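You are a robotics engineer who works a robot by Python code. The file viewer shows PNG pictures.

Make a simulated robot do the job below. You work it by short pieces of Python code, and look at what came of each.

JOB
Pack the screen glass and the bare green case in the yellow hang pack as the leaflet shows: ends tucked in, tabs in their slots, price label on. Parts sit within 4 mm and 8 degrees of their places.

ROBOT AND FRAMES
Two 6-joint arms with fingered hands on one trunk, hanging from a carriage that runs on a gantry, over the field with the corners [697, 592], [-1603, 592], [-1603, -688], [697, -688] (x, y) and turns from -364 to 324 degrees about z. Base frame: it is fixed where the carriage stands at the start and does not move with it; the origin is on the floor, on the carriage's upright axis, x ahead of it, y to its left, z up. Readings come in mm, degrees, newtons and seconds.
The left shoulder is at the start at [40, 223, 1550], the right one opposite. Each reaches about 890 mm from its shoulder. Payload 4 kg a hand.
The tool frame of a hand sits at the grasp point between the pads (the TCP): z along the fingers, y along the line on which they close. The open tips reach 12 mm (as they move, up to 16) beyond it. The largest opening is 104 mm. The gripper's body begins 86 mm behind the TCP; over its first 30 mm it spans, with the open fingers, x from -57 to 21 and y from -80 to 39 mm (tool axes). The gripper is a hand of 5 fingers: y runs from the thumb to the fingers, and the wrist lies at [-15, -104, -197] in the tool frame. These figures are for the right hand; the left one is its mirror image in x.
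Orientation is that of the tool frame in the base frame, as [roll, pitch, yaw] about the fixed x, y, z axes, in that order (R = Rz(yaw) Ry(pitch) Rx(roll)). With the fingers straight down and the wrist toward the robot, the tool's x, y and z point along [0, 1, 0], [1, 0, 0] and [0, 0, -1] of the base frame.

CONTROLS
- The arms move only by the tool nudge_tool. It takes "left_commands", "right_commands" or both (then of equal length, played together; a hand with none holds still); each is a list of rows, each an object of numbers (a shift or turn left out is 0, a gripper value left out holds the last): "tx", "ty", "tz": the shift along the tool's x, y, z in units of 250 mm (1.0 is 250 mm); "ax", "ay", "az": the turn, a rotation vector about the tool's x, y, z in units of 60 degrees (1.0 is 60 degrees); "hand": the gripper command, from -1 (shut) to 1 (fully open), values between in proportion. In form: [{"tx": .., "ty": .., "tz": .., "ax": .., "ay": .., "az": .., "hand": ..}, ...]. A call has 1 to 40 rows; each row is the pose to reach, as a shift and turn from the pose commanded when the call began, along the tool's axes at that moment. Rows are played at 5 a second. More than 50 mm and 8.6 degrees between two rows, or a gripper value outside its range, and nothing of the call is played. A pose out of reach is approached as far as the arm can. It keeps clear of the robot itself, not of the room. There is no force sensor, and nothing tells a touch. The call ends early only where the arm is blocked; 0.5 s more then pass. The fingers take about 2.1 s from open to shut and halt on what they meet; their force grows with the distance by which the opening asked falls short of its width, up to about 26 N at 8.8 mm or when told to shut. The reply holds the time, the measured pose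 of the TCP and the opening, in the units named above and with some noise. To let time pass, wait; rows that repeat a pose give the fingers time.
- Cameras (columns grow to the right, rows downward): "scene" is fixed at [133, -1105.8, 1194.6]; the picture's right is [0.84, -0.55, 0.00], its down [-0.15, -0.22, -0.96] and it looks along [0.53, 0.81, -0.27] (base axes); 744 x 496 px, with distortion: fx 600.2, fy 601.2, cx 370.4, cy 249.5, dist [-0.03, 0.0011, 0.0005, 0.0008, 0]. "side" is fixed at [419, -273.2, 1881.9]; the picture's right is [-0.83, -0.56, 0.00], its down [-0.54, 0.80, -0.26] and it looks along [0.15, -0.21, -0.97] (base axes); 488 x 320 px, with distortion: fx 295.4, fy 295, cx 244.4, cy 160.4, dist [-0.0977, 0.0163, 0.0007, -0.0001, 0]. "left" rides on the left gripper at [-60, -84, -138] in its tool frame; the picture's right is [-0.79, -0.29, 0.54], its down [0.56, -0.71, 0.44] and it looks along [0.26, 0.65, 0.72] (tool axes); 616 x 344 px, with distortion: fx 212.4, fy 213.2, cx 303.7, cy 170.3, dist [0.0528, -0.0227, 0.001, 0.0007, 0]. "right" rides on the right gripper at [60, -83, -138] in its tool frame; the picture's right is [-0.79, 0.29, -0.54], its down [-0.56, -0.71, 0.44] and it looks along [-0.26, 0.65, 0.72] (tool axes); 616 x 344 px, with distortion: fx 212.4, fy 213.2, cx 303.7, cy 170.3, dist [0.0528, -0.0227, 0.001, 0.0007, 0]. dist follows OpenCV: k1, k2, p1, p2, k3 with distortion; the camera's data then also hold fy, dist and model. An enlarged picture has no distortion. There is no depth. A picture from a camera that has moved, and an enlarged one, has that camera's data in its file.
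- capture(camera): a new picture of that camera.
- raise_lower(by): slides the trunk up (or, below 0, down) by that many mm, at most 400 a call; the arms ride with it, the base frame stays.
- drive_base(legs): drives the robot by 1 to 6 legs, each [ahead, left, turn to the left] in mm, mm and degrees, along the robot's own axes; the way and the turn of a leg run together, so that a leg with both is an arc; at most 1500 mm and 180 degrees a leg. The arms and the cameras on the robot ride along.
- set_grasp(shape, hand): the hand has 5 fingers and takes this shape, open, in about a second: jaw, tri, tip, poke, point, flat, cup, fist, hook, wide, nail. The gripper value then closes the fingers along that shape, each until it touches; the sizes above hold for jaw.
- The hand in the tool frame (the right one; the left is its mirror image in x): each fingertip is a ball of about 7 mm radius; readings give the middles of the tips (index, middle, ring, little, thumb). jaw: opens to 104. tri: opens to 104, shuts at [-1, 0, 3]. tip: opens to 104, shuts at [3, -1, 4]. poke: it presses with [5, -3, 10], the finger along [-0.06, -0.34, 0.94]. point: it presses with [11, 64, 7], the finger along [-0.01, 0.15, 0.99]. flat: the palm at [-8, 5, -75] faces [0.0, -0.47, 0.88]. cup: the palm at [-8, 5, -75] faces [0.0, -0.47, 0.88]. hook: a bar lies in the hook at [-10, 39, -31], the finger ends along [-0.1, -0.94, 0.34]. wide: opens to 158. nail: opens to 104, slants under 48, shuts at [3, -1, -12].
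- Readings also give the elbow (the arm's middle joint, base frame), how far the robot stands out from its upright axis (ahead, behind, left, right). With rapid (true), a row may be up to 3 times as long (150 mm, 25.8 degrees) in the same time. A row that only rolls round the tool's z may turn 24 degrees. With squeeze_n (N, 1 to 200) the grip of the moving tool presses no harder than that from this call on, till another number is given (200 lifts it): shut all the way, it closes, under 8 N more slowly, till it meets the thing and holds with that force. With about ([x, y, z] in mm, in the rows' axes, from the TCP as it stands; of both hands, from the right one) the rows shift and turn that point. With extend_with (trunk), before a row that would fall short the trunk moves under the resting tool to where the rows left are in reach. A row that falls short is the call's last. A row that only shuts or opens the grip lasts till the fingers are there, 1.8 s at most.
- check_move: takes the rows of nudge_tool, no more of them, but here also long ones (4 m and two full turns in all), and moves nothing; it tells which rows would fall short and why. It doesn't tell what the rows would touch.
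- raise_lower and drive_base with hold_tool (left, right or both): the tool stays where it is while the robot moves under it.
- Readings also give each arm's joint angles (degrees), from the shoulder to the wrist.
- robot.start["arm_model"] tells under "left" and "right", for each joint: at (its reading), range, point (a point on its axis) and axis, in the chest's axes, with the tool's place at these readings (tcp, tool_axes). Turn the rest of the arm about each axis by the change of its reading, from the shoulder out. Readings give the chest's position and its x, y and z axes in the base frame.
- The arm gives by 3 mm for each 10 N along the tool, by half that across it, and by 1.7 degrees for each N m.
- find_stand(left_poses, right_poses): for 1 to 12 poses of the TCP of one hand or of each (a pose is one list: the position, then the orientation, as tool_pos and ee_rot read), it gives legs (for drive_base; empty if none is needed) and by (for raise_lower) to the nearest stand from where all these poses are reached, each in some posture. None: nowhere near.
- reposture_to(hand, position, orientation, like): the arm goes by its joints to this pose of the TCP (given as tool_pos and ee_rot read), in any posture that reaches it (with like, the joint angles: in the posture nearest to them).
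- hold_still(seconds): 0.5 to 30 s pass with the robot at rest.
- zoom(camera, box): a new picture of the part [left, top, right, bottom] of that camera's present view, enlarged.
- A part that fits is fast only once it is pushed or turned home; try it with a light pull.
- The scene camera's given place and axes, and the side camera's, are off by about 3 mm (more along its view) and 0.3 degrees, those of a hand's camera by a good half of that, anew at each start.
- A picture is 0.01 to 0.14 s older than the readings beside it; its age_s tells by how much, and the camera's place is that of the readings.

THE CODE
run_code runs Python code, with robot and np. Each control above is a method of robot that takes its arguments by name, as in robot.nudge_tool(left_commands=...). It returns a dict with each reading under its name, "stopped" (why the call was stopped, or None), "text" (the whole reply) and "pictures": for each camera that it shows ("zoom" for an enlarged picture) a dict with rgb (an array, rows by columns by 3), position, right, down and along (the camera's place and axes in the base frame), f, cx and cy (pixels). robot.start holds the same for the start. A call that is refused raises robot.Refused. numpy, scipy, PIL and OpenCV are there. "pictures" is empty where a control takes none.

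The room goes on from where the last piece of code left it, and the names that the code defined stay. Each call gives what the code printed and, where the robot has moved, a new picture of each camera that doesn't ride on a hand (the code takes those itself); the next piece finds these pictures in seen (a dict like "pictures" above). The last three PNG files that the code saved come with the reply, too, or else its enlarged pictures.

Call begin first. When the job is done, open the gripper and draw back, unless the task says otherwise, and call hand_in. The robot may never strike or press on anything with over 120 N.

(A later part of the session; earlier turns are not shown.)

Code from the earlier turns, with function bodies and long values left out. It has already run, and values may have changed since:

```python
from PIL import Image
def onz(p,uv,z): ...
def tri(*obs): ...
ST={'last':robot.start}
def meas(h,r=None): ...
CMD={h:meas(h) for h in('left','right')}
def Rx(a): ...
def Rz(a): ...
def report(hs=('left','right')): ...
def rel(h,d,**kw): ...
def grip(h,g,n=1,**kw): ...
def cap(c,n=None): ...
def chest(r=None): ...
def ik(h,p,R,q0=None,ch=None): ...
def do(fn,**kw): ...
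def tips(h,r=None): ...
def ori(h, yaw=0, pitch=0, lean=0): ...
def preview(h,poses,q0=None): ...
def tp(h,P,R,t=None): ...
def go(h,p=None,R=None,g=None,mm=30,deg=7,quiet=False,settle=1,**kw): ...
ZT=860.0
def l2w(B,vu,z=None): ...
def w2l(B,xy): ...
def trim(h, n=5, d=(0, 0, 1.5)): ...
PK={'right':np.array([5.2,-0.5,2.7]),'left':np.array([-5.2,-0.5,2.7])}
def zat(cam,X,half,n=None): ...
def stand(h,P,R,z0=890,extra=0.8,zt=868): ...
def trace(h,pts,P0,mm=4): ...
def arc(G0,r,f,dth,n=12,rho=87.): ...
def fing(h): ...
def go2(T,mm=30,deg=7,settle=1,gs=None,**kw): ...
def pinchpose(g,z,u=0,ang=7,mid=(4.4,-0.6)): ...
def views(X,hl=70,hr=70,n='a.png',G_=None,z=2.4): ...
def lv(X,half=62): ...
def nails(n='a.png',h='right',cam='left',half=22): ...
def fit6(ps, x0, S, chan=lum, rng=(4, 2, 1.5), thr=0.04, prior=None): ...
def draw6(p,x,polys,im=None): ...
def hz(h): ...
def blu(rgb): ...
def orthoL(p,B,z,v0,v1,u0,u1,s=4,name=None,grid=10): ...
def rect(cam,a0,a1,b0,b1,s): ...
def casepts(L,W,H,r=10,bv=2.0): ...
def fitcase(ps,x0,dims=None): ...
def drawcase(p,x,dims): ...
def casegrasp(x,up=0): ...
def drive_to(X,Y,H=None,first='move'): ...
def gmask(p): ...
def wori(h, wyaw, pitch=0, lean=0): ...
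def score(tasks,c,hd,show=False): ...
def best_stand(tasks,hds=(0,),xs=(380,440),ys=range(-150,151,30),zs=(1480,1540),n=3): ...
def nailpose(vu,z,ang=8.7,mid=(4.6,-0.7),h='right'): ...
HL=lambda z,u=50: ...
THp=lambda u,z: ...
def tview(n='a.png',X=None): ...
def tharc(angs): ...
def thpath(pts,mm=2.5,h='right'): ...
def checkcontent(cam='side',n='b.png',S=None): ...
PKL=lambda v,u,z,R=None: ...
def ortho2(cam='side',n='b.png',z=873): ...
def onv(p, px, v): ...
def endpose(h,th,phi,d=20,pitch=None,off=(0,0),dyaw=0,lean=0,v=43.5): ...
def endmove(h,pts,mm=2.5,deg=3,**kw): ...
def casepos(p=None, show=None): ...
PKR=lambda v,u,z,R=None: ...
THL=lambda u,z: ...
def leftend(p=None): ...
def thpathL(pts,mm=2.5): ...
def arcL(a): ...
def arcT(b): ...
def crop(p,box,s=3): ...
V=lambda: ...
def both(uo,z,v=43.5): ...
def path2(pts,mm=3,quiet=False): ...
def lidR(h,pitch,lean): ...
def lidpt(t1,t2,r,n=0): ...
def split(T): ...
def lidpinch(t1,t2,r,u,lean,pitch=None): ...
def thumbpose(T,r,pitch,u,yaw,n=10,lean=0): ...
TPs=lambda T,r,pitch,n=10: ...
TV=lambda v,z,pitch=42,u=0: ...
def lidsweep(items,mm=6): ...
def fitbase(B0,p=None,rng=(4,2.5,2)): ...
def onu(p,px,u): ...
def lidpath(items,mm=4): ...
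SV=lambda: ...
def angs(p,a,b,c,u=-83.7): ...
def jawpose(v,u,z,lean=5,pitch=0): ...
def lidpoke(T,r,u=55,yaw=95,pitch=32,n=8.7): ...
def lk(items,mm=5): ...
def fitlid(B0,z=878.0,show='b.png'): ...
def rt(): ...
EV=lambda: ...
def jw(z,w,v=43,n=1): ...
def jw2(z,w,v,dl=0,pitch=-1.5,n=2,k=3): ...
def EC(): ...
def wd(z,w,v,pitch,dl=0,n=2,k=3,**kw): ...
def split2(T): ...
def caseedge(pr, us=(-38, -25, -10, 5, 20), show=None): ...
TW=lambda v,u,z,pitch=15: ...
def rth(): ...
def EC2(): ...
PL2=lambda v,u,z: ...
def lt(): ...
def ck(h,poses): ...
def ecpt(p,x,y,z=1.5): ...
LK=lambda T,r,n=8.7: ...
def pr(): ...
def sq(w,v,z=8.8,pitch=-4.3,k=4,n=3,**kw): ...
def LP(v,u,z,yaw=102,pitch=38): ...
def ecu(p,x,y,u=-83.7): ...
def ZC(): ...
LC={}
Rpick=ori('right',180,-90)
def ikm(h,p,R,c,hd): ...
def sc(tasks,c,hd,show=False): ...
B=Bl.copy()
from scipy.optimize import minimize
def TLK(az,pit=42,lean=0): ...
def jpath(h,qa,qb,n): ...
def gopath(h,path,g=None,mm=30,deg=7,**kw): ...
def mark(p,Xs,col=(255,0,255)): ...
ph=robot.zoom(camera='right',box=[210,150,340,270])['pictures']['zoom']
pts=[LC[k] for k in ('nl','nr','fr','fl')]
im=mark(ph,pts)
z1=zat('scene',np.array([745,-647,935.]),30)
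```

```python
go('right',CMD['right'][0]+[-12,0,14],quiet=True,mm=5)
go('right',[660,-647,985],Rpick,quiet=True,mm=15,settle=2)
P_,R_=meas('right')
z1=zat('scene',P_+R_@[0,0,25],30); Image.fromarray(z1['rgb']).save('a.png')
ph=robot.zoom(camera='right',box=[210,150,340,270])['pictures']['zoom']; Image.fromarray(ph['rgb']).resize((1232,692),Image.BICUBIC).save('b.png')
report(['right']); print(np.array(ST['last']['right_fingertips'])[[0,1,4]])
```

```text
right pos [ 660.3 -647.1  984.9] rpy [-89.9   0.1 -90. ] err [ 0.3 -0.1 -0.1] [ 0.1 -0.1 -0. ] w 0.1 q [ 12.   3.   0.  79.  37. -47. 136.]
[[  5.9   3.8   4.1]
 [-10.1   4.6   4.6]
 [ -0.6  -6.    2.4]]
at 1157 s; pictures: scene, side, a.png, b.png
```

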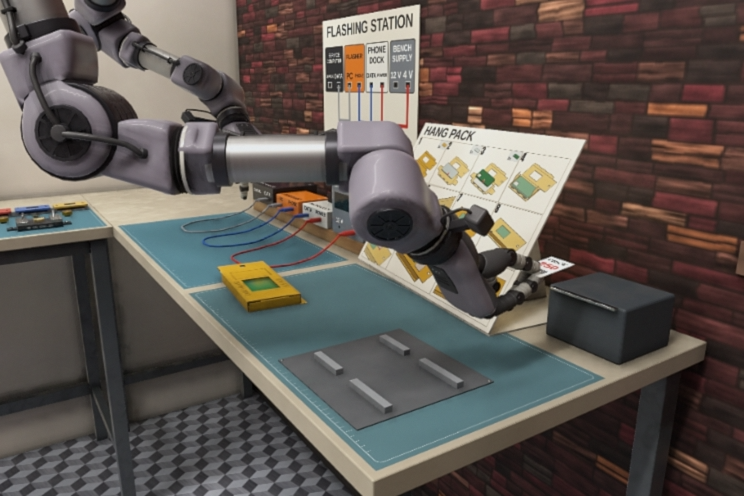

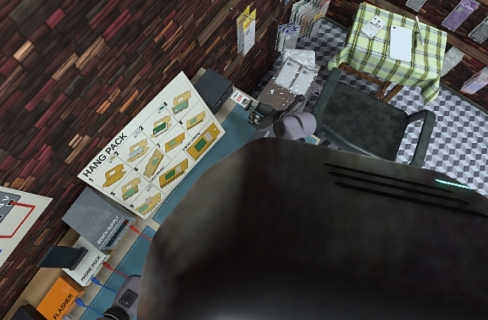

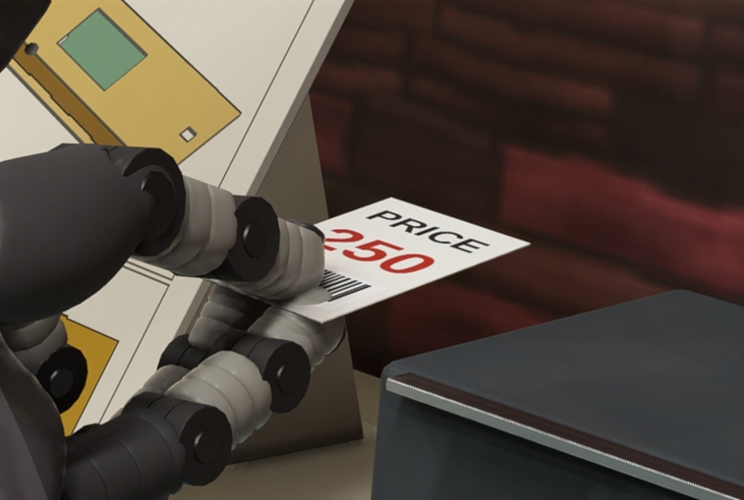

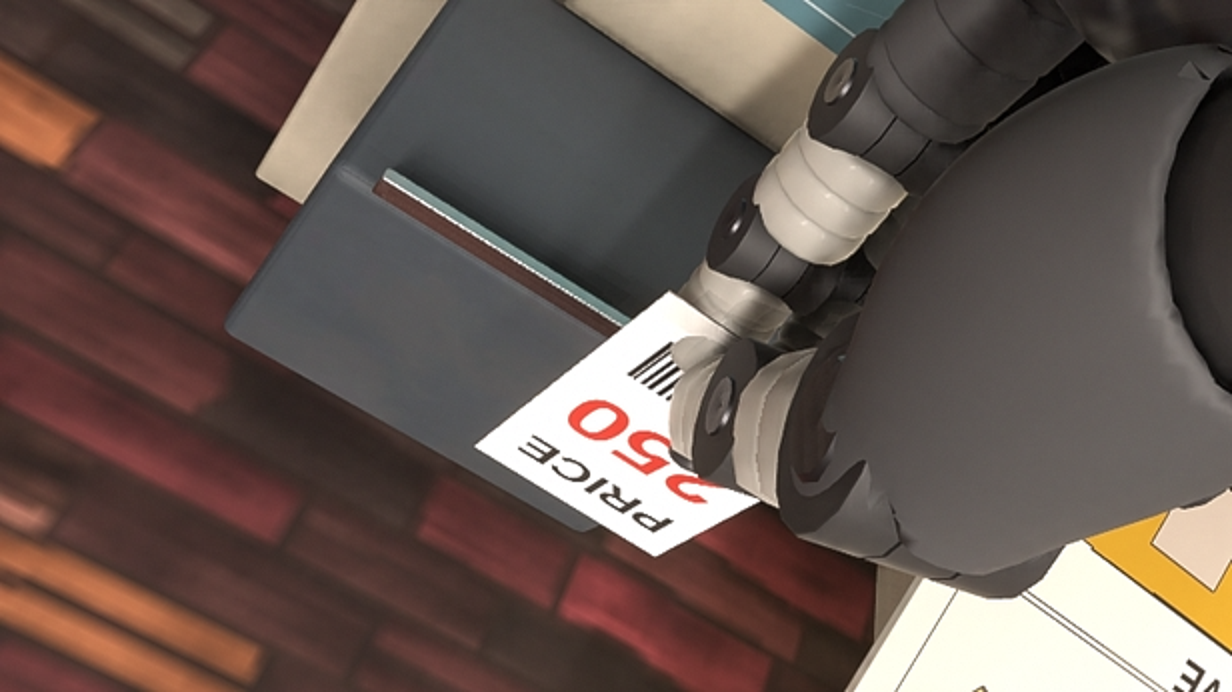

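```python
zd=zat('side',P_+R_@[0,0,25],30); Image.fromarray(zd['rgb']).resize((976,642),Image.BICUBIC).save('a.png')
hp={'nr':(671,291),'fr':(474,447),'fl':(656,556)}; sp={'nr':(321,323),'fr':(530,243),'fl':(393,197)}
for k in hp:
    X,e=tri((z1,sp[k]),(ph,(hp[k][0]/2-.25,hp[k][1]/2-.25))); print(k,X.round(1),e,(R_.T@(X-P_)).round(1))
print(ph['position'],P_+R_@[60,-83,-138])
```

```text
nr [ 651.  -666.4  985.3] [0.2, 0.2] [19.3 -0.4 -9.3]
fr [ 709.6 -667.1  991.7] [0.1, 0.1] [20.  -6.8 49.3]
fl [ 709.7 -632.1  992.6] [0.3, 0.3] [-15.   -7.6  49.4]
[ 522.5 -707.6 1066.5] [ 522.16 -707.24 1067.55]
at 1157 s; pictures: a.png
```

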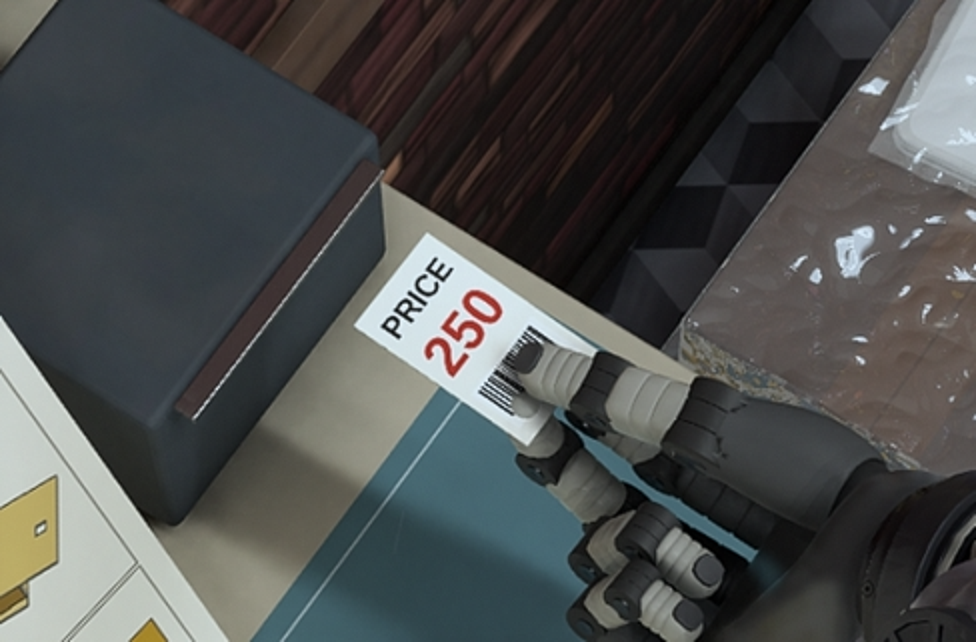

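```python
go('right',[620,-647,1020],Rpick,quiet=True,mm=15)
s1=cap('side'); c1=chest()[0].copy()
do('drive_base',legs=[[-40,0,0]])
s2=cap('side'); c2=chest()[0].copy()
Image.fromarray(s1['rgb']).resize((976,640),Image.BICUBIC).save('a.png'); Image.fromarray(s2['rgb']).resize((976,640),Image.BICUBIC).save('b.png'); print(c2-c1)
```

```text
base [188.1, -130.6, -30.1] chest [189.3, -130.1, 1481.2]
[-34.9  20.2  -0.5]
at 1160 s; pictures: scene, side, a.png, b.png
```

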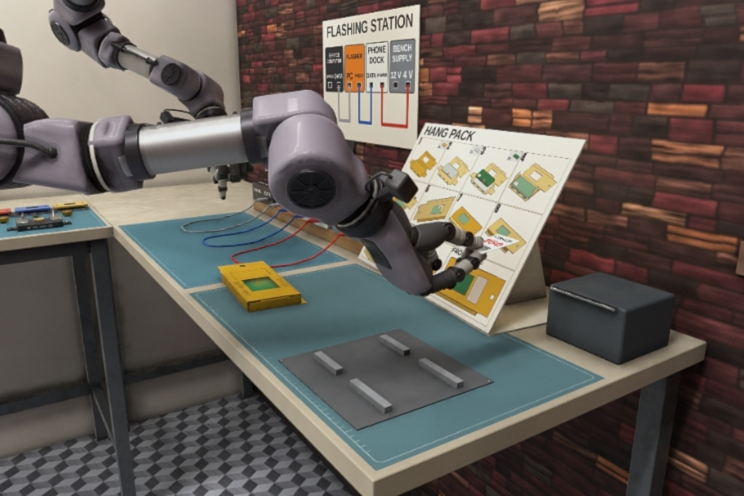

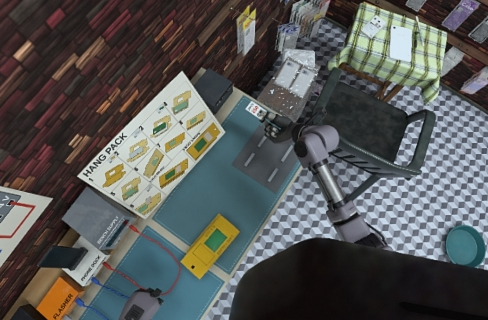

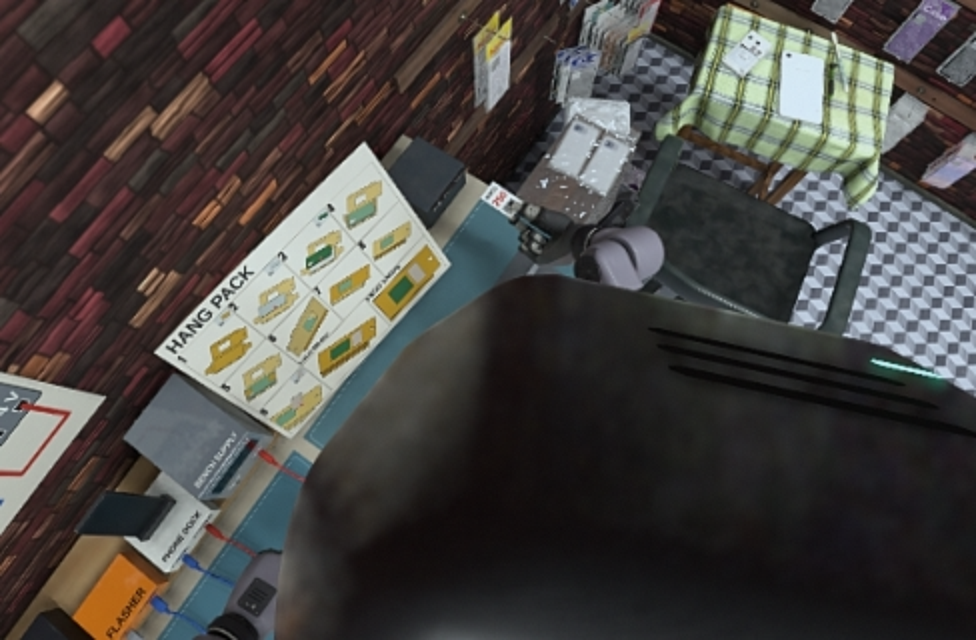

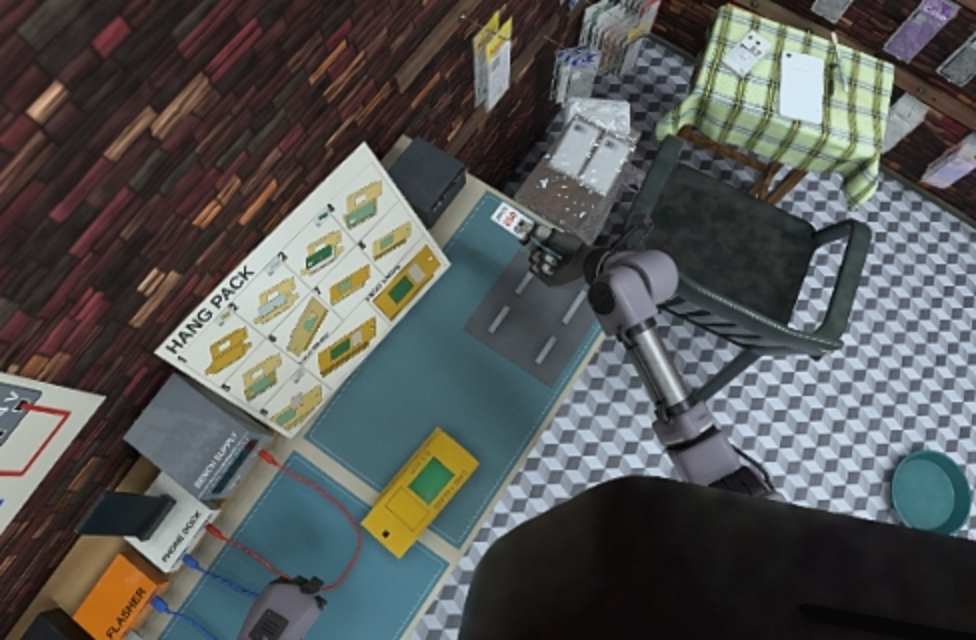

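```python
Rpl=Rz(B[2])@ori('right',0,-57); Pl=l2w(B,(64,53),ZT+18.3+25)
def camrel(c,hd): return (Rz(-hd)@(np.array([419,-273,0])-np.r_[c[:2],0]))[:2].round()
for hd,az,c in [(50,30,(200,-420)),(70,0,(300,-520)),(35,45,(150,-320))]:
    f=lambda x:-sc(TLK(x[3],x[4]),np.r_[x[:2],1485],x[2])+max(0,x[4]-45)
    x0=np.r_[c,hd,az,42].astype(float); sim=np.vstack([x0]+[x0+np.eye(5)[i]*[30,30,8,10,-4][i] for i in range(5)])
    s=minimize(f,x0,method='Nelder-Mead',options=dict(initial_simplex=sim,maxfev=110)); print(s.x.round(),camrel(s.x[:2],s.x[2]),end=' '); sc(TLK(s.x[3],s.x[4]),np.r_[s.x[:2],1485],s.x[2],True)
print('single')
t1=[('right',Pl,Rpl,[7,-6,0,66,-2,-97,8]),('right',Pl+[30,0,30],Rpl,[7,-6,0,66,-2,-97,8]),('right',Pl+[0,0,90],Rpl,[7,-6,0,66,-2,-97,8])]
for c,hd in [((250,100,1550),0),((220,150,1550),-10),((200,50,1550),15),((150,0,1520),20),((180,100,1540),0)]:
    print(camrel(c,hd),end=' '); sc(t1,c,hd,True)
```

```text
[ 186. -427.   53.   38.   44.] [264. -91.] [ 186. -427. 1485.] 52.55065755447409 1.4 [('right', [14, -10, 73, 8, -96, 62]), ('right', [16, -7, 75, 11, -101, 63]), ('left', [19, -8, 46, 75, -81, -114]), ('left', [12, -9, 64, 73, -85, -104]), ('left', [29, -10, 27, 77, -77, -123])]
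[ 295. -575.   73.    6.   42.] [325. -33.] [ 295. -575. 1485.] 73.35617116883815 2.1 [('right', [16, -9, 71, 11, -90, 82]), ('right', [16, -6, 76, 14, -95, 82]), ('left', [23, -7, 42, 79, -71, -113]), ('left', [16, -7, 60, 75, -74, -101]), ('left', [30, -9, 27, 81, -67, -120])]
[ 134. -330.   39.   54.   44.] [ 258. -133.] [ 134. -330. 1485.] 38.53955077003759 0.7 [('right', [17, -10, 67, 5, -98, 49]), ('right', [20, -9, 68, 7, -102, 49]), ('left', [17, -10, 48, 74, -83, -114]), ('left', [10, -10, 65, 71, -86, -104]), ('left', [30, -10, 24, 77, -78, -124])]
single
[ 169. -373.] [ 250  100 1550] 0 0.1 [('right', [3, 0, 72, 2, -95, 6]), ('right', [7, 0, 74, 2, -100, 6]), ('right', [0, 0, 93, 2, -113, 7])]
[ 269. -382.] [ 220  150 1550] -10 2.1 [('right', [19, -3, 50, -3, -89, -2]), ('right', [23, -3, 51, -4, -93, -1]), ('right', [14, -3, 75, -4, -109, -3])]
[ 128. -369.] [ 200   50 1550] 15 0.7 [('right', [-1, 7, 77, 14, -95, 19]), ('right', [2, 8, 79, 15, -100, 20]), ('right', [-5, 9, 98, 17, -112, 24])]
[ 159. -349.] [ 150    0 1520] 20 -25.5 [('right', [3, 7, 79, 16, -100, 25]), ('right', [7, 9, 80, 17, -105, 26]), ('right', [0, 10, 99, 20, -115, 31])]
[ 239. -373.] [ 180  100 1540] 0 0.4 [('right', [16, 0, 58, 2, -93, 6]), ('right', [20, 0, 58, 2, -98, 6]), ('right', [12, 0, 81, 2, -112, 7])]
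at 1160 s; pictures: none, as the robot has not moved
```

```python
f=lambda x:-sc(TLK(x[4],42),x[:3],x[3])+max(0,315-(Rz(-x[3])@np.r_[419-x[0],-273-x[1],0])[0])*0.3
x0=np.array([310,-575,1520,78,0.]); sim=np.vstack([x0]+[x0+np.eye(5)[i]*[25,-20,20,8,-10][i] for i in range(5)])
s=minimize(f,x0,method='Nelder-Mead',options=dict(initial_simplex=sim,maxfev=140)); XS=s.x.copy(); print(s.x.round(),camrel(s.x[:2],s.x[3]),end=' '); sc(TLK(s.x[4]),s.x[:3],s.x[3],True)
qa=np.array(ST['last']['right_joint angles']); qc,e=ik('right',Pl+[20,-30,100],Rz(B[2])@ori('right',0,-45),[10,-8,0,80,14,-90,80],(XS[:3],Rz(XS[3]))); print(qa,qc.round(),e)
path=jpath('right',qa,qc,6)
for p_,R_ in path: print(p_.round(),'label end',(p_+R_@[0,-7,52]).round())
print(ck('right',path))
```

```text
[ 314. -573. 1524.   75.  -10.] [316. -26.] [ 314. -573. 1524.] 75.48406483427341 2.5 [('right', [15, -9, 65, 12, -82, 82]), ('right', [14, -6, 71, 14, -88, 83]), ('left', [17, -7, 41, 89, -59, -121]), ('left', [8, -8, 61, 81, -60, -107]), ('left', [24, -9, 27, 93, -57, -129])]
[  4.7   6.5   0.   92.8  36.5 -52.6 141.8] [   8.  -15.    0.   93.   -7. -101.   83.] 1.6795360561321218e-13
[ 583. -593.  998.] label end [ 635. -584.  997.]
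[ 575. -562.  980.] label end [ 624. -545.  972.]
[ 562. -533.  967.] label end [ 605. -508.  950.]
[ 544. -505.  958.] label end [ 580. -474.  935.]
[ 523. -478.  956.] label end [ 549. -443.  927.]
[ 498. -453.  960.] label end [ 514. -414.  928.]
right hand would fall short: row 6 (row 6: the arm would meet the robot's body; short by 35.0 mm and 12.0 degrees; no clear posture reaches the last p
at 1160 s; pictures: scene, side
```

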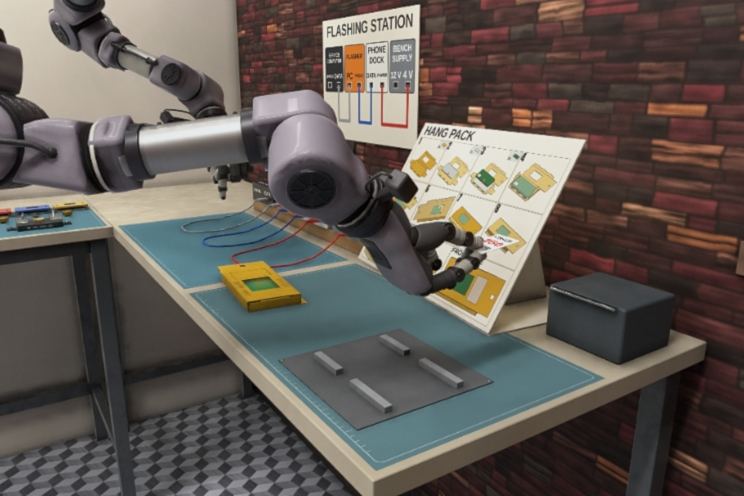

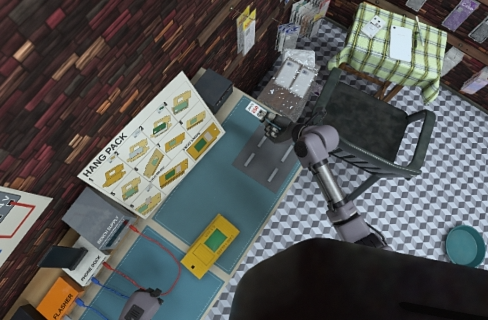

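```python
drive_to(60,-200)
qa=np.array(ST['last']['right_joint angles']); qc,e=ik('right',Pl+[40,-20,110],Rz(B[2])@ori('right',0,-68),[10,-8,0,80,14,-90,80],(XS[:3],Rz(XS[3]))); print(qc.round(),e)
path=jpath('right',qa,qc,6)
for p_,R_ in path: print(p_.round(),'label end',(p_+R_@[0,-7,52]).round())
t=ck('right',path); print(t)
if t.startswith('every'):
    gopath('right',path,quiet=True); report()
    print(ST['last']['left_elbow'],ST['last']['right_elbow'],ST['last']['stands out'])
    ph=robot.zoom(camera='right',box=[210,150,340,270])['pictures']['zoom']; Image.fromarray(ph['rgb']).resize((1232,692),Image.BICUBIC).save('b.png')
```

```text
base [61.5, -195.6, -30.1] chest [61.7, -199.2, 1482.1]
[  11.    1.    0.   89.   33. -103.   88.] 2.343381134829297e-13
[ 455. -668. 1002.] label end [ 506. -659. 1004.]
[ 447. -641.  989.] label end [ 496. -623.  985.]
[ 435. -614.  978.] label end [ 479. -587.  971.]
[ 418. -588.  972.] label end [ 456. -553.  961.]
[ 398. -565.  969.] label end [ 427. -523.  956.]
[ 375. -544.  971.] label end [ 394. -496.  958.]
every row is in reach
left pos [393.3 -59.3 993.2] rpy [175.1   0.1   4.9] err [-0.1 -1.1  0.7] [0. 0. 0.] w 0.3 q [-52.  52.   0. 133.  56. -35. -36.]
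right pos [ 375.7 -542.   970.9] rpy [-112.    -0.2  -21.7] err [ 0.34  1.56 -0.08] [-0.08 -0.18  0.08] w 0.1 q [  11.    1.    0.   89.   33. -103.   88.]
[215.3, 279.2, 1323.7] [61.5, -466.9, 1149.0] [538.0, 186.0, 574.0, 335.0]
at 1165 s; pictures: scene, side, b.png
```

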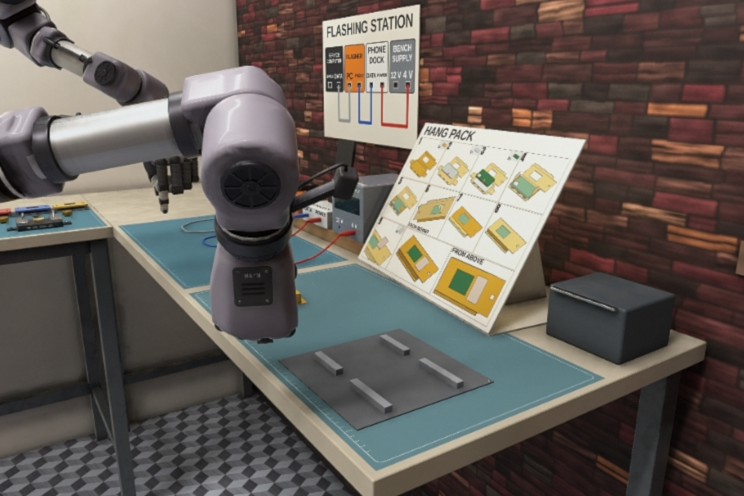

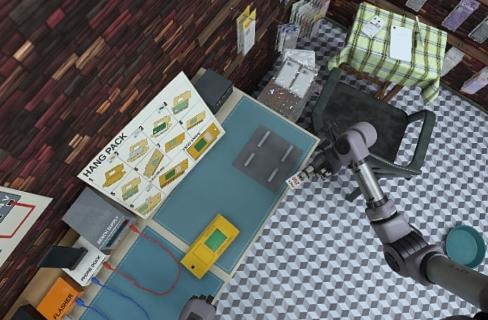

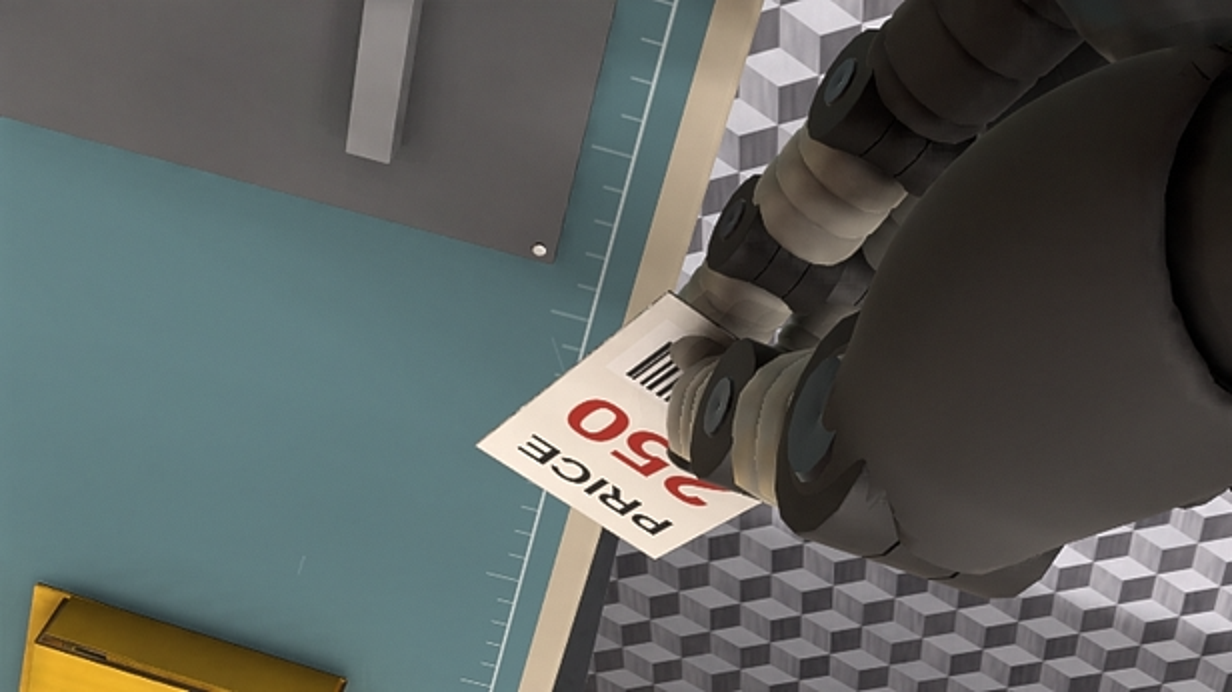

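```python
do('drive_base',legs=[[0,0,105.5]])
drive_to(314,-575,75.5)
print(camrel(chest()[0],75.5))
do('raise_lower',by=1522-chest()[0][2]); report()
print(ST['last']['left_elbow'],ST['last']['right_elbow'])
ph=robot.zoom(camera='right',box=[210,150,340,270])['pictures']['zoom']; Image.fromarray(ph['rgb']).resize((1232,692),Image.BICUBIC).save('b.png')
```

```text
base [61.8, -196.8, 75.4] chest [59.9, -200.2, 1481.4]
base [315.9, -569.1, 75.5] chest [316.2, -568.4, 1481.3]
[312. -26.]
base [316.2, -569.4, 75.5] chest [315.9, -568.1, 1522.5]
left pos [  93.2 -284.9 1033.3] rpy [175.1   0.1 110.2] err [0. 0. 0.] [0. 0. 0.] w 0.3 q [-52.  52.   0. 133.  56. -35. -36.]
right pos [ 563.3 -173.3 1011.5] rpy [-112.1   -0.2   83.7] err [0. 0. 0.] [0. 0. 0.] w 0.1 q [  11.    1.    0.   89.   33. -103.   88.]
[-187.7, -550.9, 1366.2] [570.5, -495.8, 1190.7]
at 1173 s; pictures: scene, side, b.png
```

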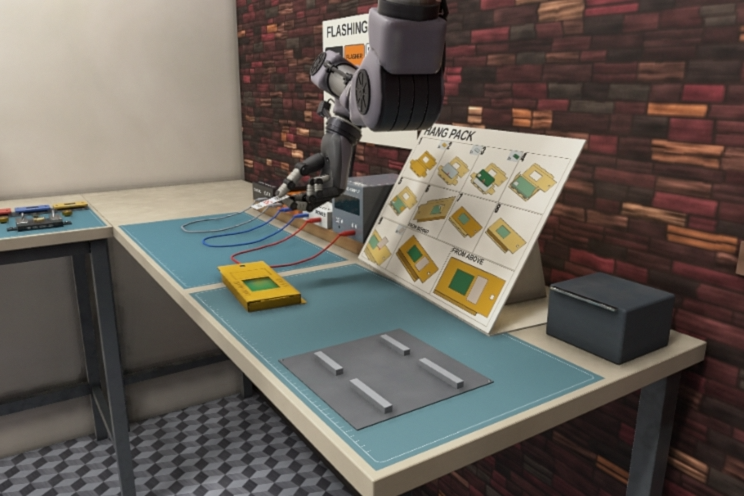

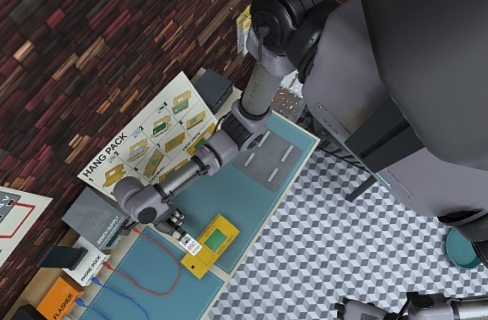

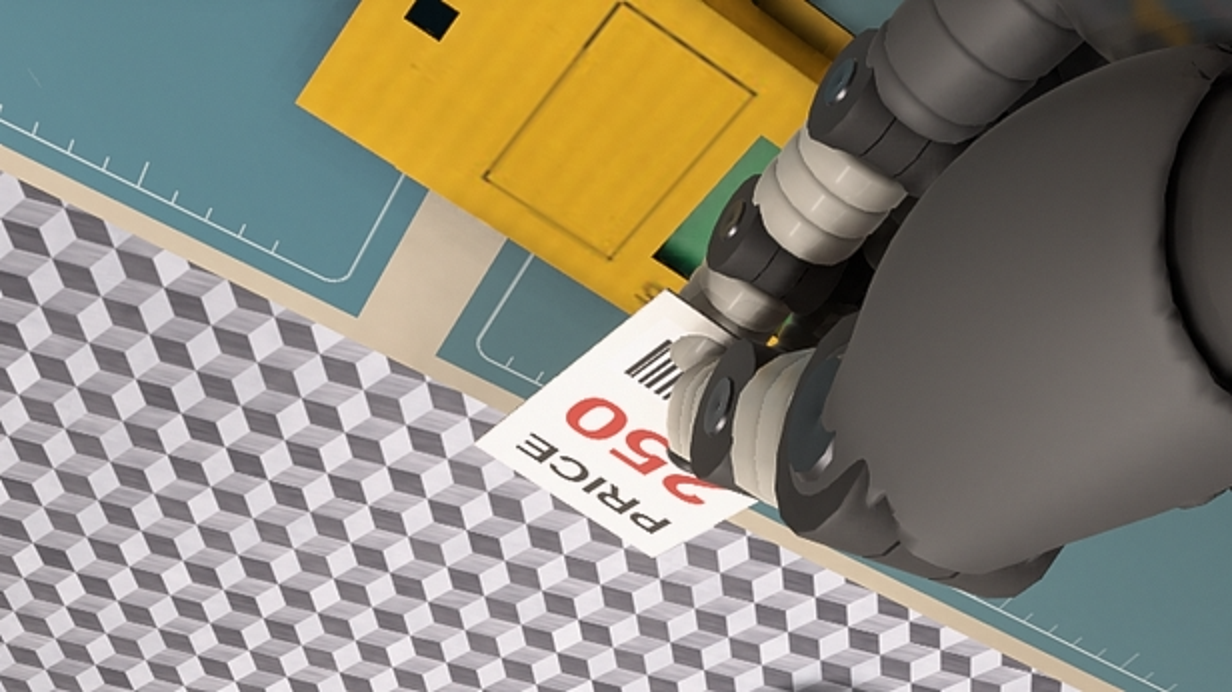

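```python
ZL=ZT+18.3
EDGE=np.array([1.0,-7.3,51.])   # middle of the label's free edge in the tool frame
def labpose(v,u,h,phi=36,yaw=0,roll=0):
    R=Rz(B[2]+yaw)@Rx(roll)@ori('right',0,-(90-phi)); return (l2w(B,(v,u),ZL+h)-R@EDGE,R)
print(ck('right',[labpose(25,50,50,30),labpose(13.5,53.2,10),labpose(13.5,53.2,0),labpose(40,53.2,-5),labpose(60,53.2,20)]))
go('right',*labpose(25,50,50,30),quiet=True,mm=20); trim('right',6)
go('right',*labpose(13.5,53.2,10),quiet=True,mm=10,settle=2); report(['right'])
def views(n=('a.png','b.png','c.png')):
    X=l2w(B,(40,53),ZL+8)
    sd=zat('side',X,45); sn=zat('scene',X,45); hc=robot.zoom(camera='right',box=[200,150,330,280])['pictures']['zoom']
    Image.fromarray(sd['rgb']).resize((sd['rgb'].shape[1]*2,sd['rgb'].shape[0]*2),Image.BICUBIC).save(n[0]); Image.fromarray(sn['rgb']).save(n[1])
    Image.fromarray(hc['rgb']).resize((hc['rgb'].shape[1]*2,hc['rgb'].shape[0]*2),Image.BICUBIC).save(n[2]); return sd,sn,hc
sd,sn,hc=views()
```

```text
every row is in reach
trim right [-0.6  -0.32  1.19] sd [0.85 0.51 0.4 ] [0.11 0.09 0.13]
right pos [ 517.7 -158.9  911.8] rpy [-125.8    0.2   83.3] err [-0.07 -0.02 -0.57] [-0.18  0.22 -0.37] w 0.1 q [ 13. -11.   0.  70.   6. -84.  84.]
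at 1180 s; pictures: scene, side, a.png, b.png, c.png
```

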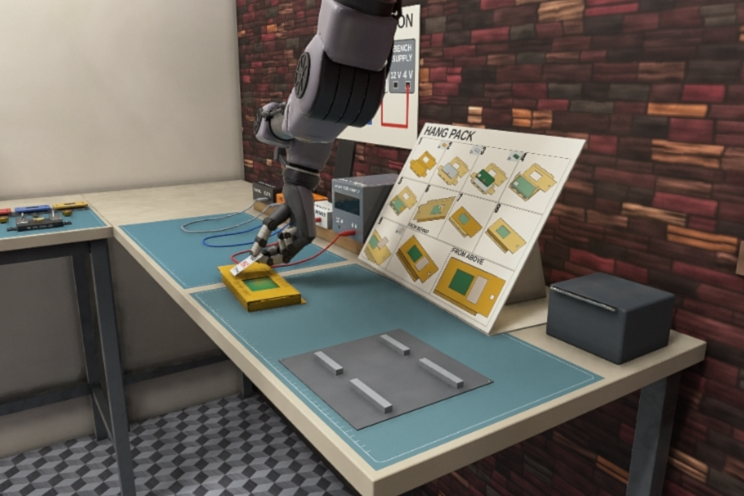

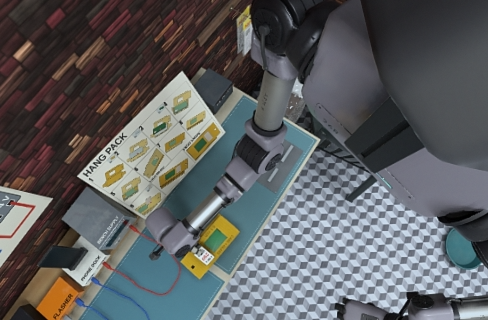

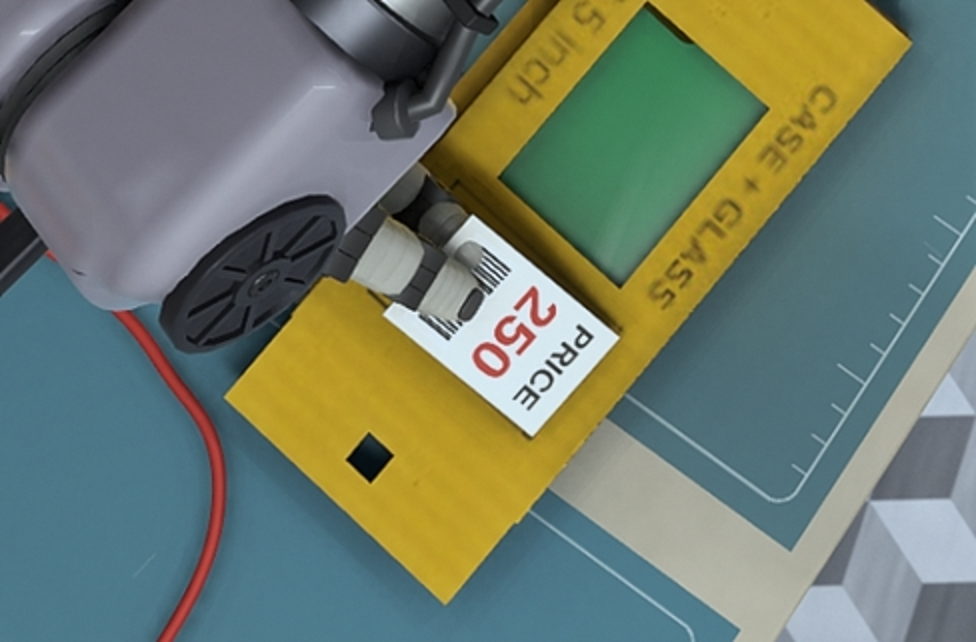

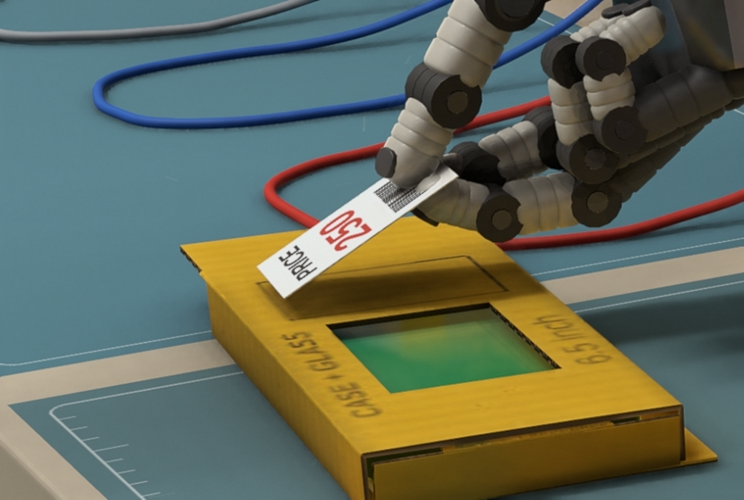

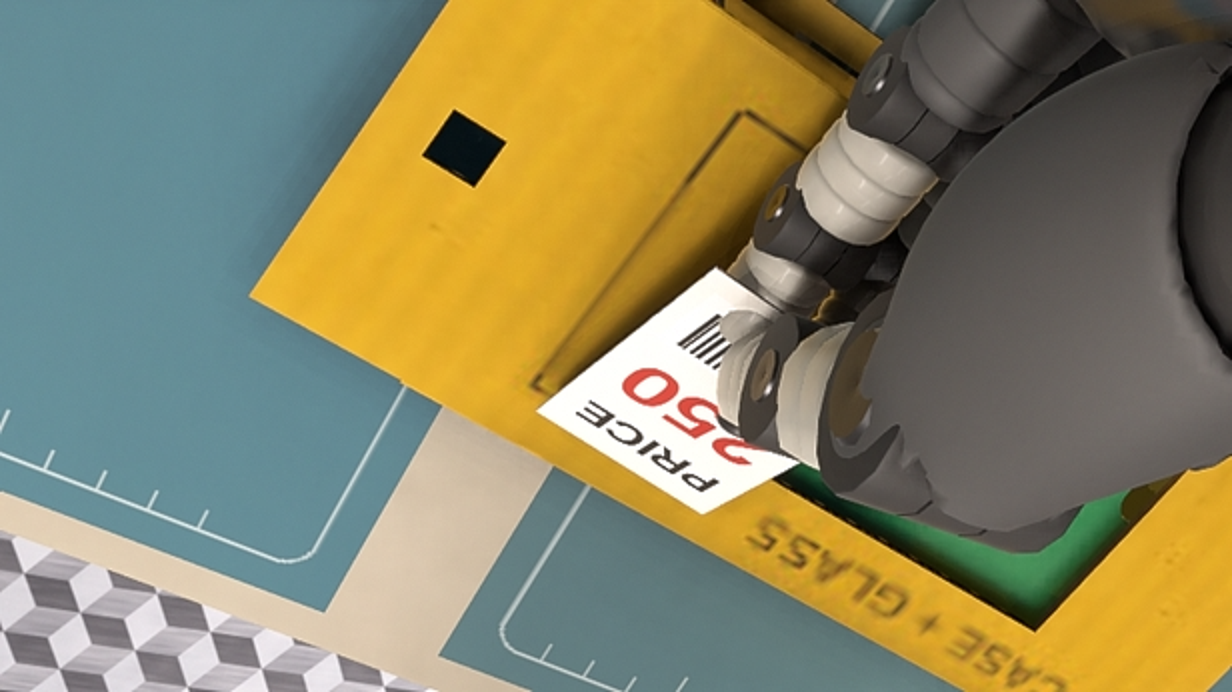

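```python
def trl(a,b): 
    X,e=tri((sd,(a[0]/2-.25,a[1]/2-.25)),(sn,b)); return np.r_[w2l(B,X),X[2]-ZL].round(1),e
print('free +u',trl((532,436),(257,266))); print('free -u',trl((620,338),(284,299))); print('near -u',trl((470,215),(458,176)))
print('window corners',trl((621,288),(328,325)),trl((499,178),(490,303)),trl((770,108),(388,393)),trl((648,3),(559,369)))
for xy in [(257,284),(292,320),(474,257),(507,292)]: print('frame',w2l(B,onz(sn,xy,ZL)).round(1))
for xy in [(328,325),(490,303),(388,393),(559,369)]: print('win',w2l(B,onz(sn,xy,ZL)).round(1))
def LL(az,pit=42):
    Rl=ori('left',az,pit); return lambda v,u,z: tp('left',l2w(B,(v,u),ZT+z),Rl,PK['left'])
c,_=chest()
for dl in (0,10,20):
  for az in (-10,0,10):
    cc=c+Rz(75.5)@[0,dl,0]; F=LL(az)
    print(dl,az,end=' '); sc([('right',*labpose(13.5,53.2,0,34),[4,-14,0,81,11,-86,70]),('left',*F(16,53,28),[10,0,0,70,60,-65,-100]),('left',*F(10,53,55),[10,0,0,70,60,-65,-100])],cc,75.5,True)
```

```text
free +u (array([10.9, 71.4,  5.9]), [0.3, 0.3])
free -u (array([ 9.6, 35.5,  6.3]), [0.1, 0.1])
near -u (array([62. , 35.2, 36.2]), [0.4, 0.4])
window corners (array([19. , 25.7,  0.1]), [0.1, 0.1]) (array([66.4, 25.9, -0.2]), [0.1, 0.1]) (array([ 18.6, -39.7,   0.5]), [0.6, 0.6]) (array([ 66.1, -39.1,  -0.2]), [0.3, 0.3])
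frame [10.6 72.8]
frame [11.2 34.9]
frame [75.6 70.8]
frame [73.9 33.1]
win [19.2 25.9]
win [66.4 25.3]
win [ 18.4 -38.3]
win [ 65.6 -39.6]
0 -10 [ 316. -568. 1522.] 75.5 1.4 [('right', [13, -10, 67, 10, -82, 83]), ('left', [13, -7, 47, 87, -59, -117]), ('left', [8, -8, 62, 81, -60, -107])]
0 0 [ 316. -568. 1522.] 75.5 -21.1 [('right', [13, -10, 67, 10, -82, 83]), ('left', [28, -6, 22, 88, -66, -128]), ('left', [16, -6, 51, 80, -68, -111])]
0 10 [ 316. -568. 1522.] 75.5 -36.6 [('right', [13, -10, 67, 10, -82, 83]), ('left', [31, -6, 21, 81, -71, -126]), ('left', [31, -6, 25, 81, -75, -123])]
10 -10 [ 306. -566. 1522.] 75.5 2.2 [('right', [13, -8, 67, 11, -83, 82]), ('left', [14, -8, 46, 87, -58, -118]), ('left', [8, -9, 61, 80, -59, -108])]
10 0 [ 306. -566. 1522.] 75.5 -21.9 [('right', [13, -8, 67, 11, -83, 82]), ('left', [28, -7, 22, 88, -65, -128]), ('left', [16, -7, 50, 80, -68, -111])]
10 10 [ 306. -566. 1522.] 75.5 -37.4 [('right', [13, -8, 67, 11, -83, 82]), ('left', [31, -7, 21, 80, -70, -126]), ('left', [32, -6, 21, 81, -74, -124])]
20 -10 [ 297. -563. 1522.] 75.5 1.2 [('right', [13, -7, 67, 12, -83, 82]), ('left', [14, -9, 45, 86, -57, -119]), ('left', [8, -10, 60, 79, -59, -108])]
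20 0 [ 297. -563. 1522.] 75.5 -22.8 [('right', [13, -7, 67, 12, -83, 82]), ('left', [28, -7, 22, 88, -64, -128]), ('left', [16, -8, 49, 79, -67, -112])]
20 10 [ 297. -563. 1522.] 75.5 -38.3 [('right', [13, -7, 67, 12, -83, 82]), ('left', [31, -8, 21, 80, -69, -126]), ('left', [32, -7, 21, 81, -73, -124])]
at 1180 s; pictures: none, as the robot has not moved
```

```python
Rn=CMD['right'][1]; EDGE=EDGE+Rn.T@(Rz(B[2])@np.array([-3.25,0.25,-3.9])); print(EDGE)
go('right',*labpose(25,53,35,33),quiet=True,mm=10)
do('drive_base',legs=[[0,11,0]])
FL=LL(-10)
pathL=[(np.array([250,-260,1000.]),ori('left',-15,25)),(np.array([400,-170,960.]),ori('left',-10,42)),FL(-5,53,60)]
print(preview('left',pathL)); t=ck('left',pathL+[FL(10,53,45),FL(15,53,27),FL(15,53,21)]); print(t)
if t.startswith('every'):
    gopath('left',pathL,quiet=True); trim('left',6)
go('right',*labpose(20,53,25,34),quiet=True,mm=10); trim('right',6)
report()
```

```text
[ 1.25 -6.06 55.92]
base [307.7, -565.4, 75.4] chest [305.2, -564.9, 1522.8]
  -> [-30.  10.   0. 121.  65. -60. -72.] err 0.0 minq2 10
  -> [ -5.  -4.   0.  85.  78. -64. -95.] err 0.0 minq2 -4
  -> [   6.   -8.    0.   65.   80.  -60. -106.] err 0.0 minq2 -8
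True
every row is in reach
trim left [-0.27  2.1   0.24] sd [0.36 0.41 0.74] [ 0.02 -0.1   0.2 ]
trim right [ 0.15 -0.01  1.17] sd [0.67 0.25 0.68] [0.09 0.09 0.05]
left pos [ 451.3 -144.6  923.3] rpy [137.9   0.  100.2] err [-0.32 -0.55  0.72] [-0.  0. -0.] w 0.3 q [   6.   -7.    0.   65.   80.  -60. -105.]
right pos [ 529.2 -160.4  929.6] rpy [-123.9   -0.1   83.7] err [ 0.7   0.12 -1.12] [ 0.02 -0.   -0.02] w 0.1 q [ 12.  -8.   0.  75.  11. -89.  83.]
at 1193 s; pictures: scene, side
```

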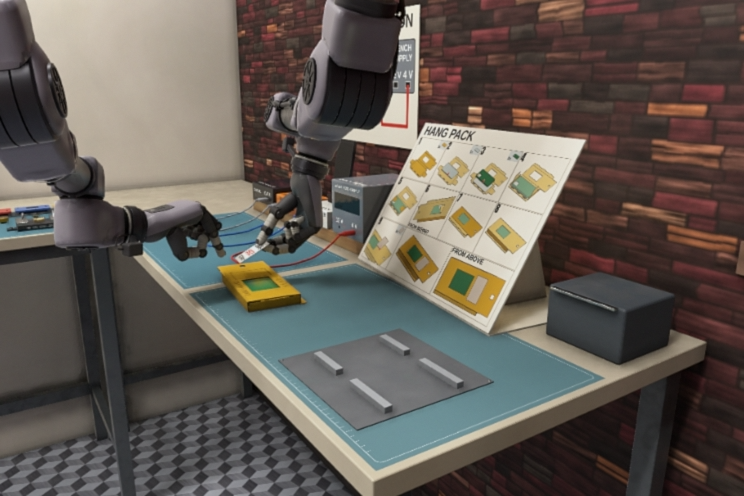

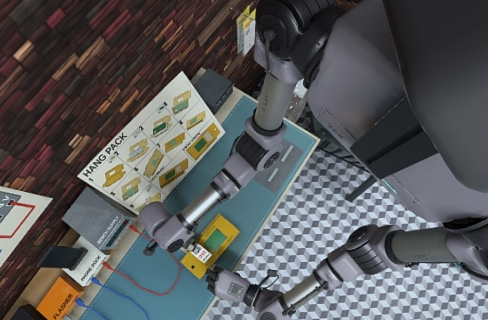

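```python
go('right',*labpose(12.7,53.0,4,34,0.9),quiet=True,mm=6,settle=2); report(['right'])
sd,sn,hc=views()
```

```text
right pos [ 518.5 -158.8  910.3] rpy [-124.3    0.1   84.3] err [-2.7   0.12  1.75] [-0.13 -0.29 -0.27] w 0.1 q [ 13.  -8.   0.  69.  10. -85.  82.]
at 1194 s; pictures: scene, side, a.png, b.png, c.png
```

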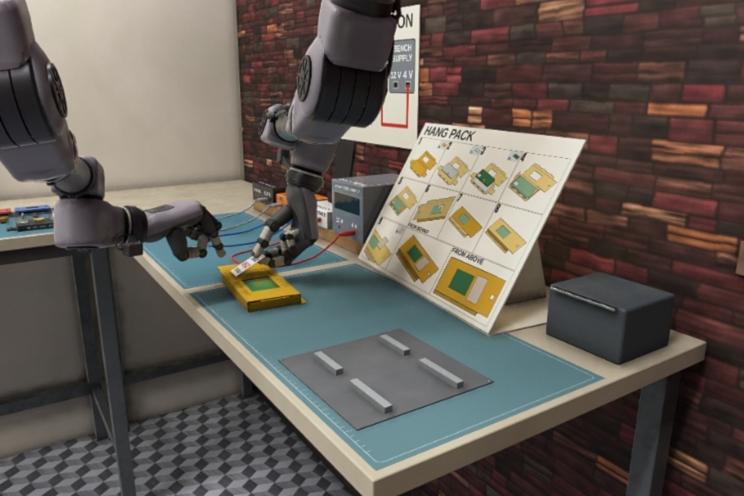

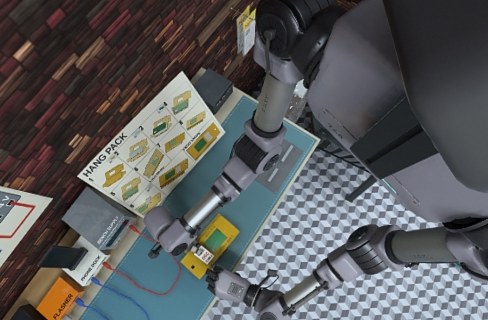

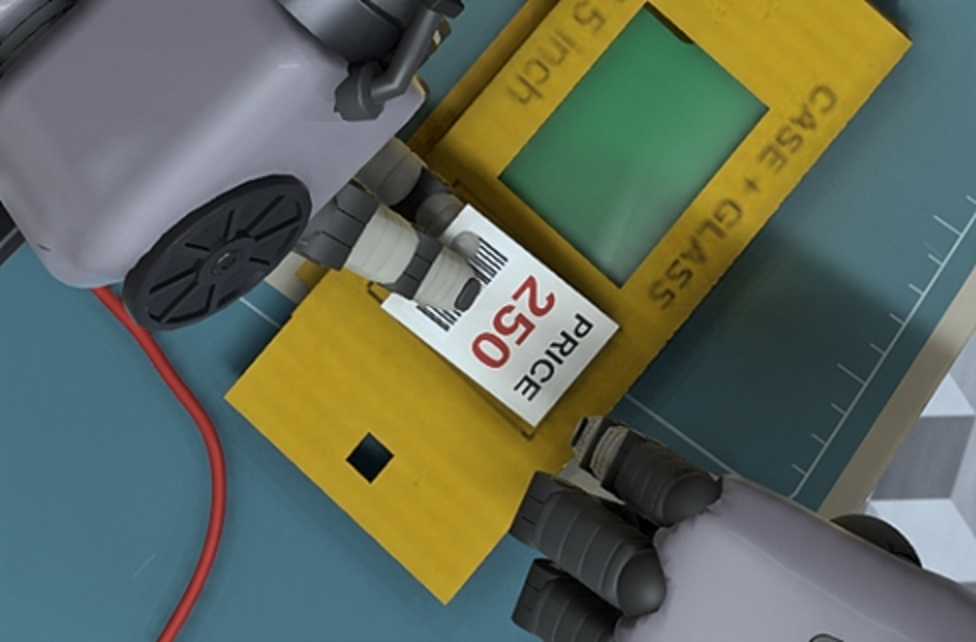

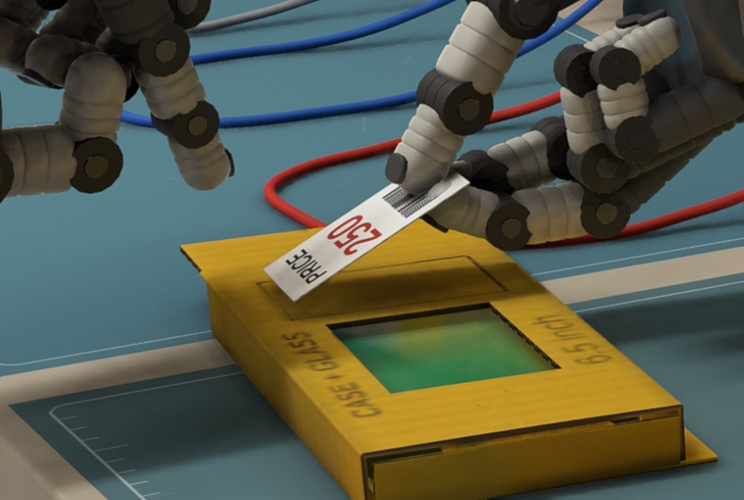

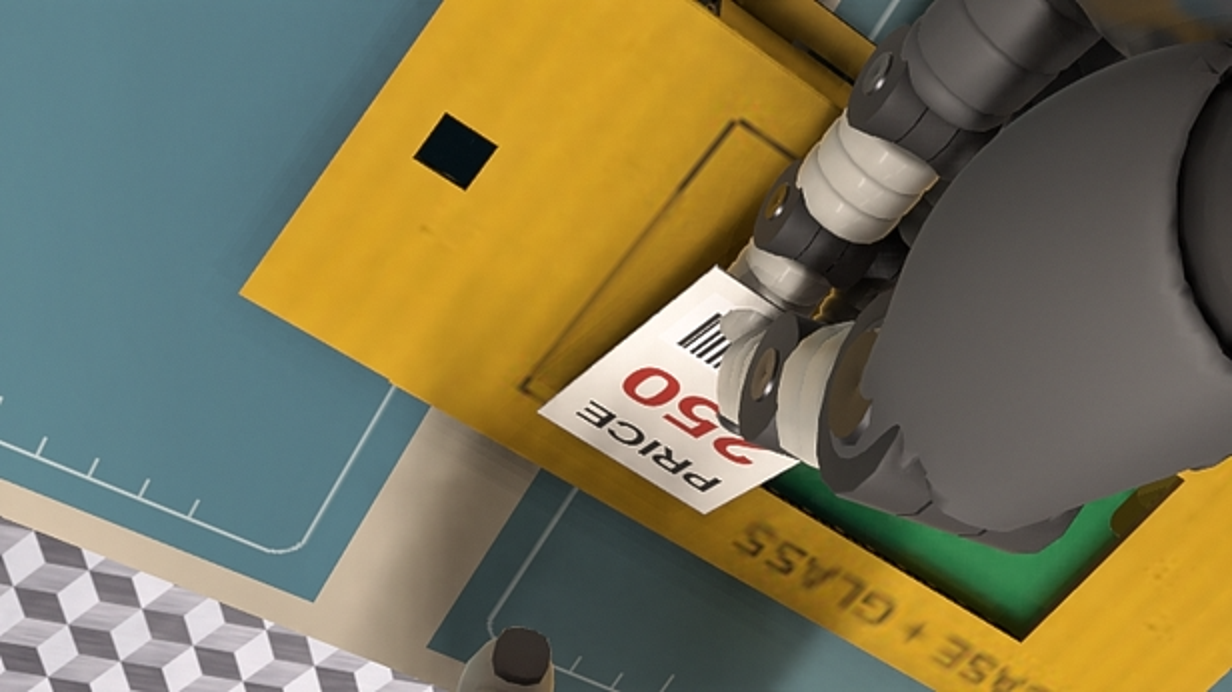

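```python
print('free +u',trl((535,427),(263,269))); print('free -u',trl((620,327),(294,302))); print('near -u',trl((468,204),(469,181)))
print('frame corner +u low v (side)',w2l(B,onz(sd,(528/2-.25,436/2-.25),ZL)).round(1),'high v',w2l(B,onz(sd,(368/2-.25,284/2-.25),ZL)).round(1))
```

```text
free +u (array([11.9, 69.1,  5.5]), [0.2, 0.2])
free -u (array([11.7, 33.3,  5.8]), [0.0, 0.0])
near -u (array([64.6, 33.5, 34.8]), [0.4, 0.4])
frame corner +u low v (side) [12.2 72.9] high v [75.2 72.1]
at 1194 s; pictures: none, as the robot has not moved
```

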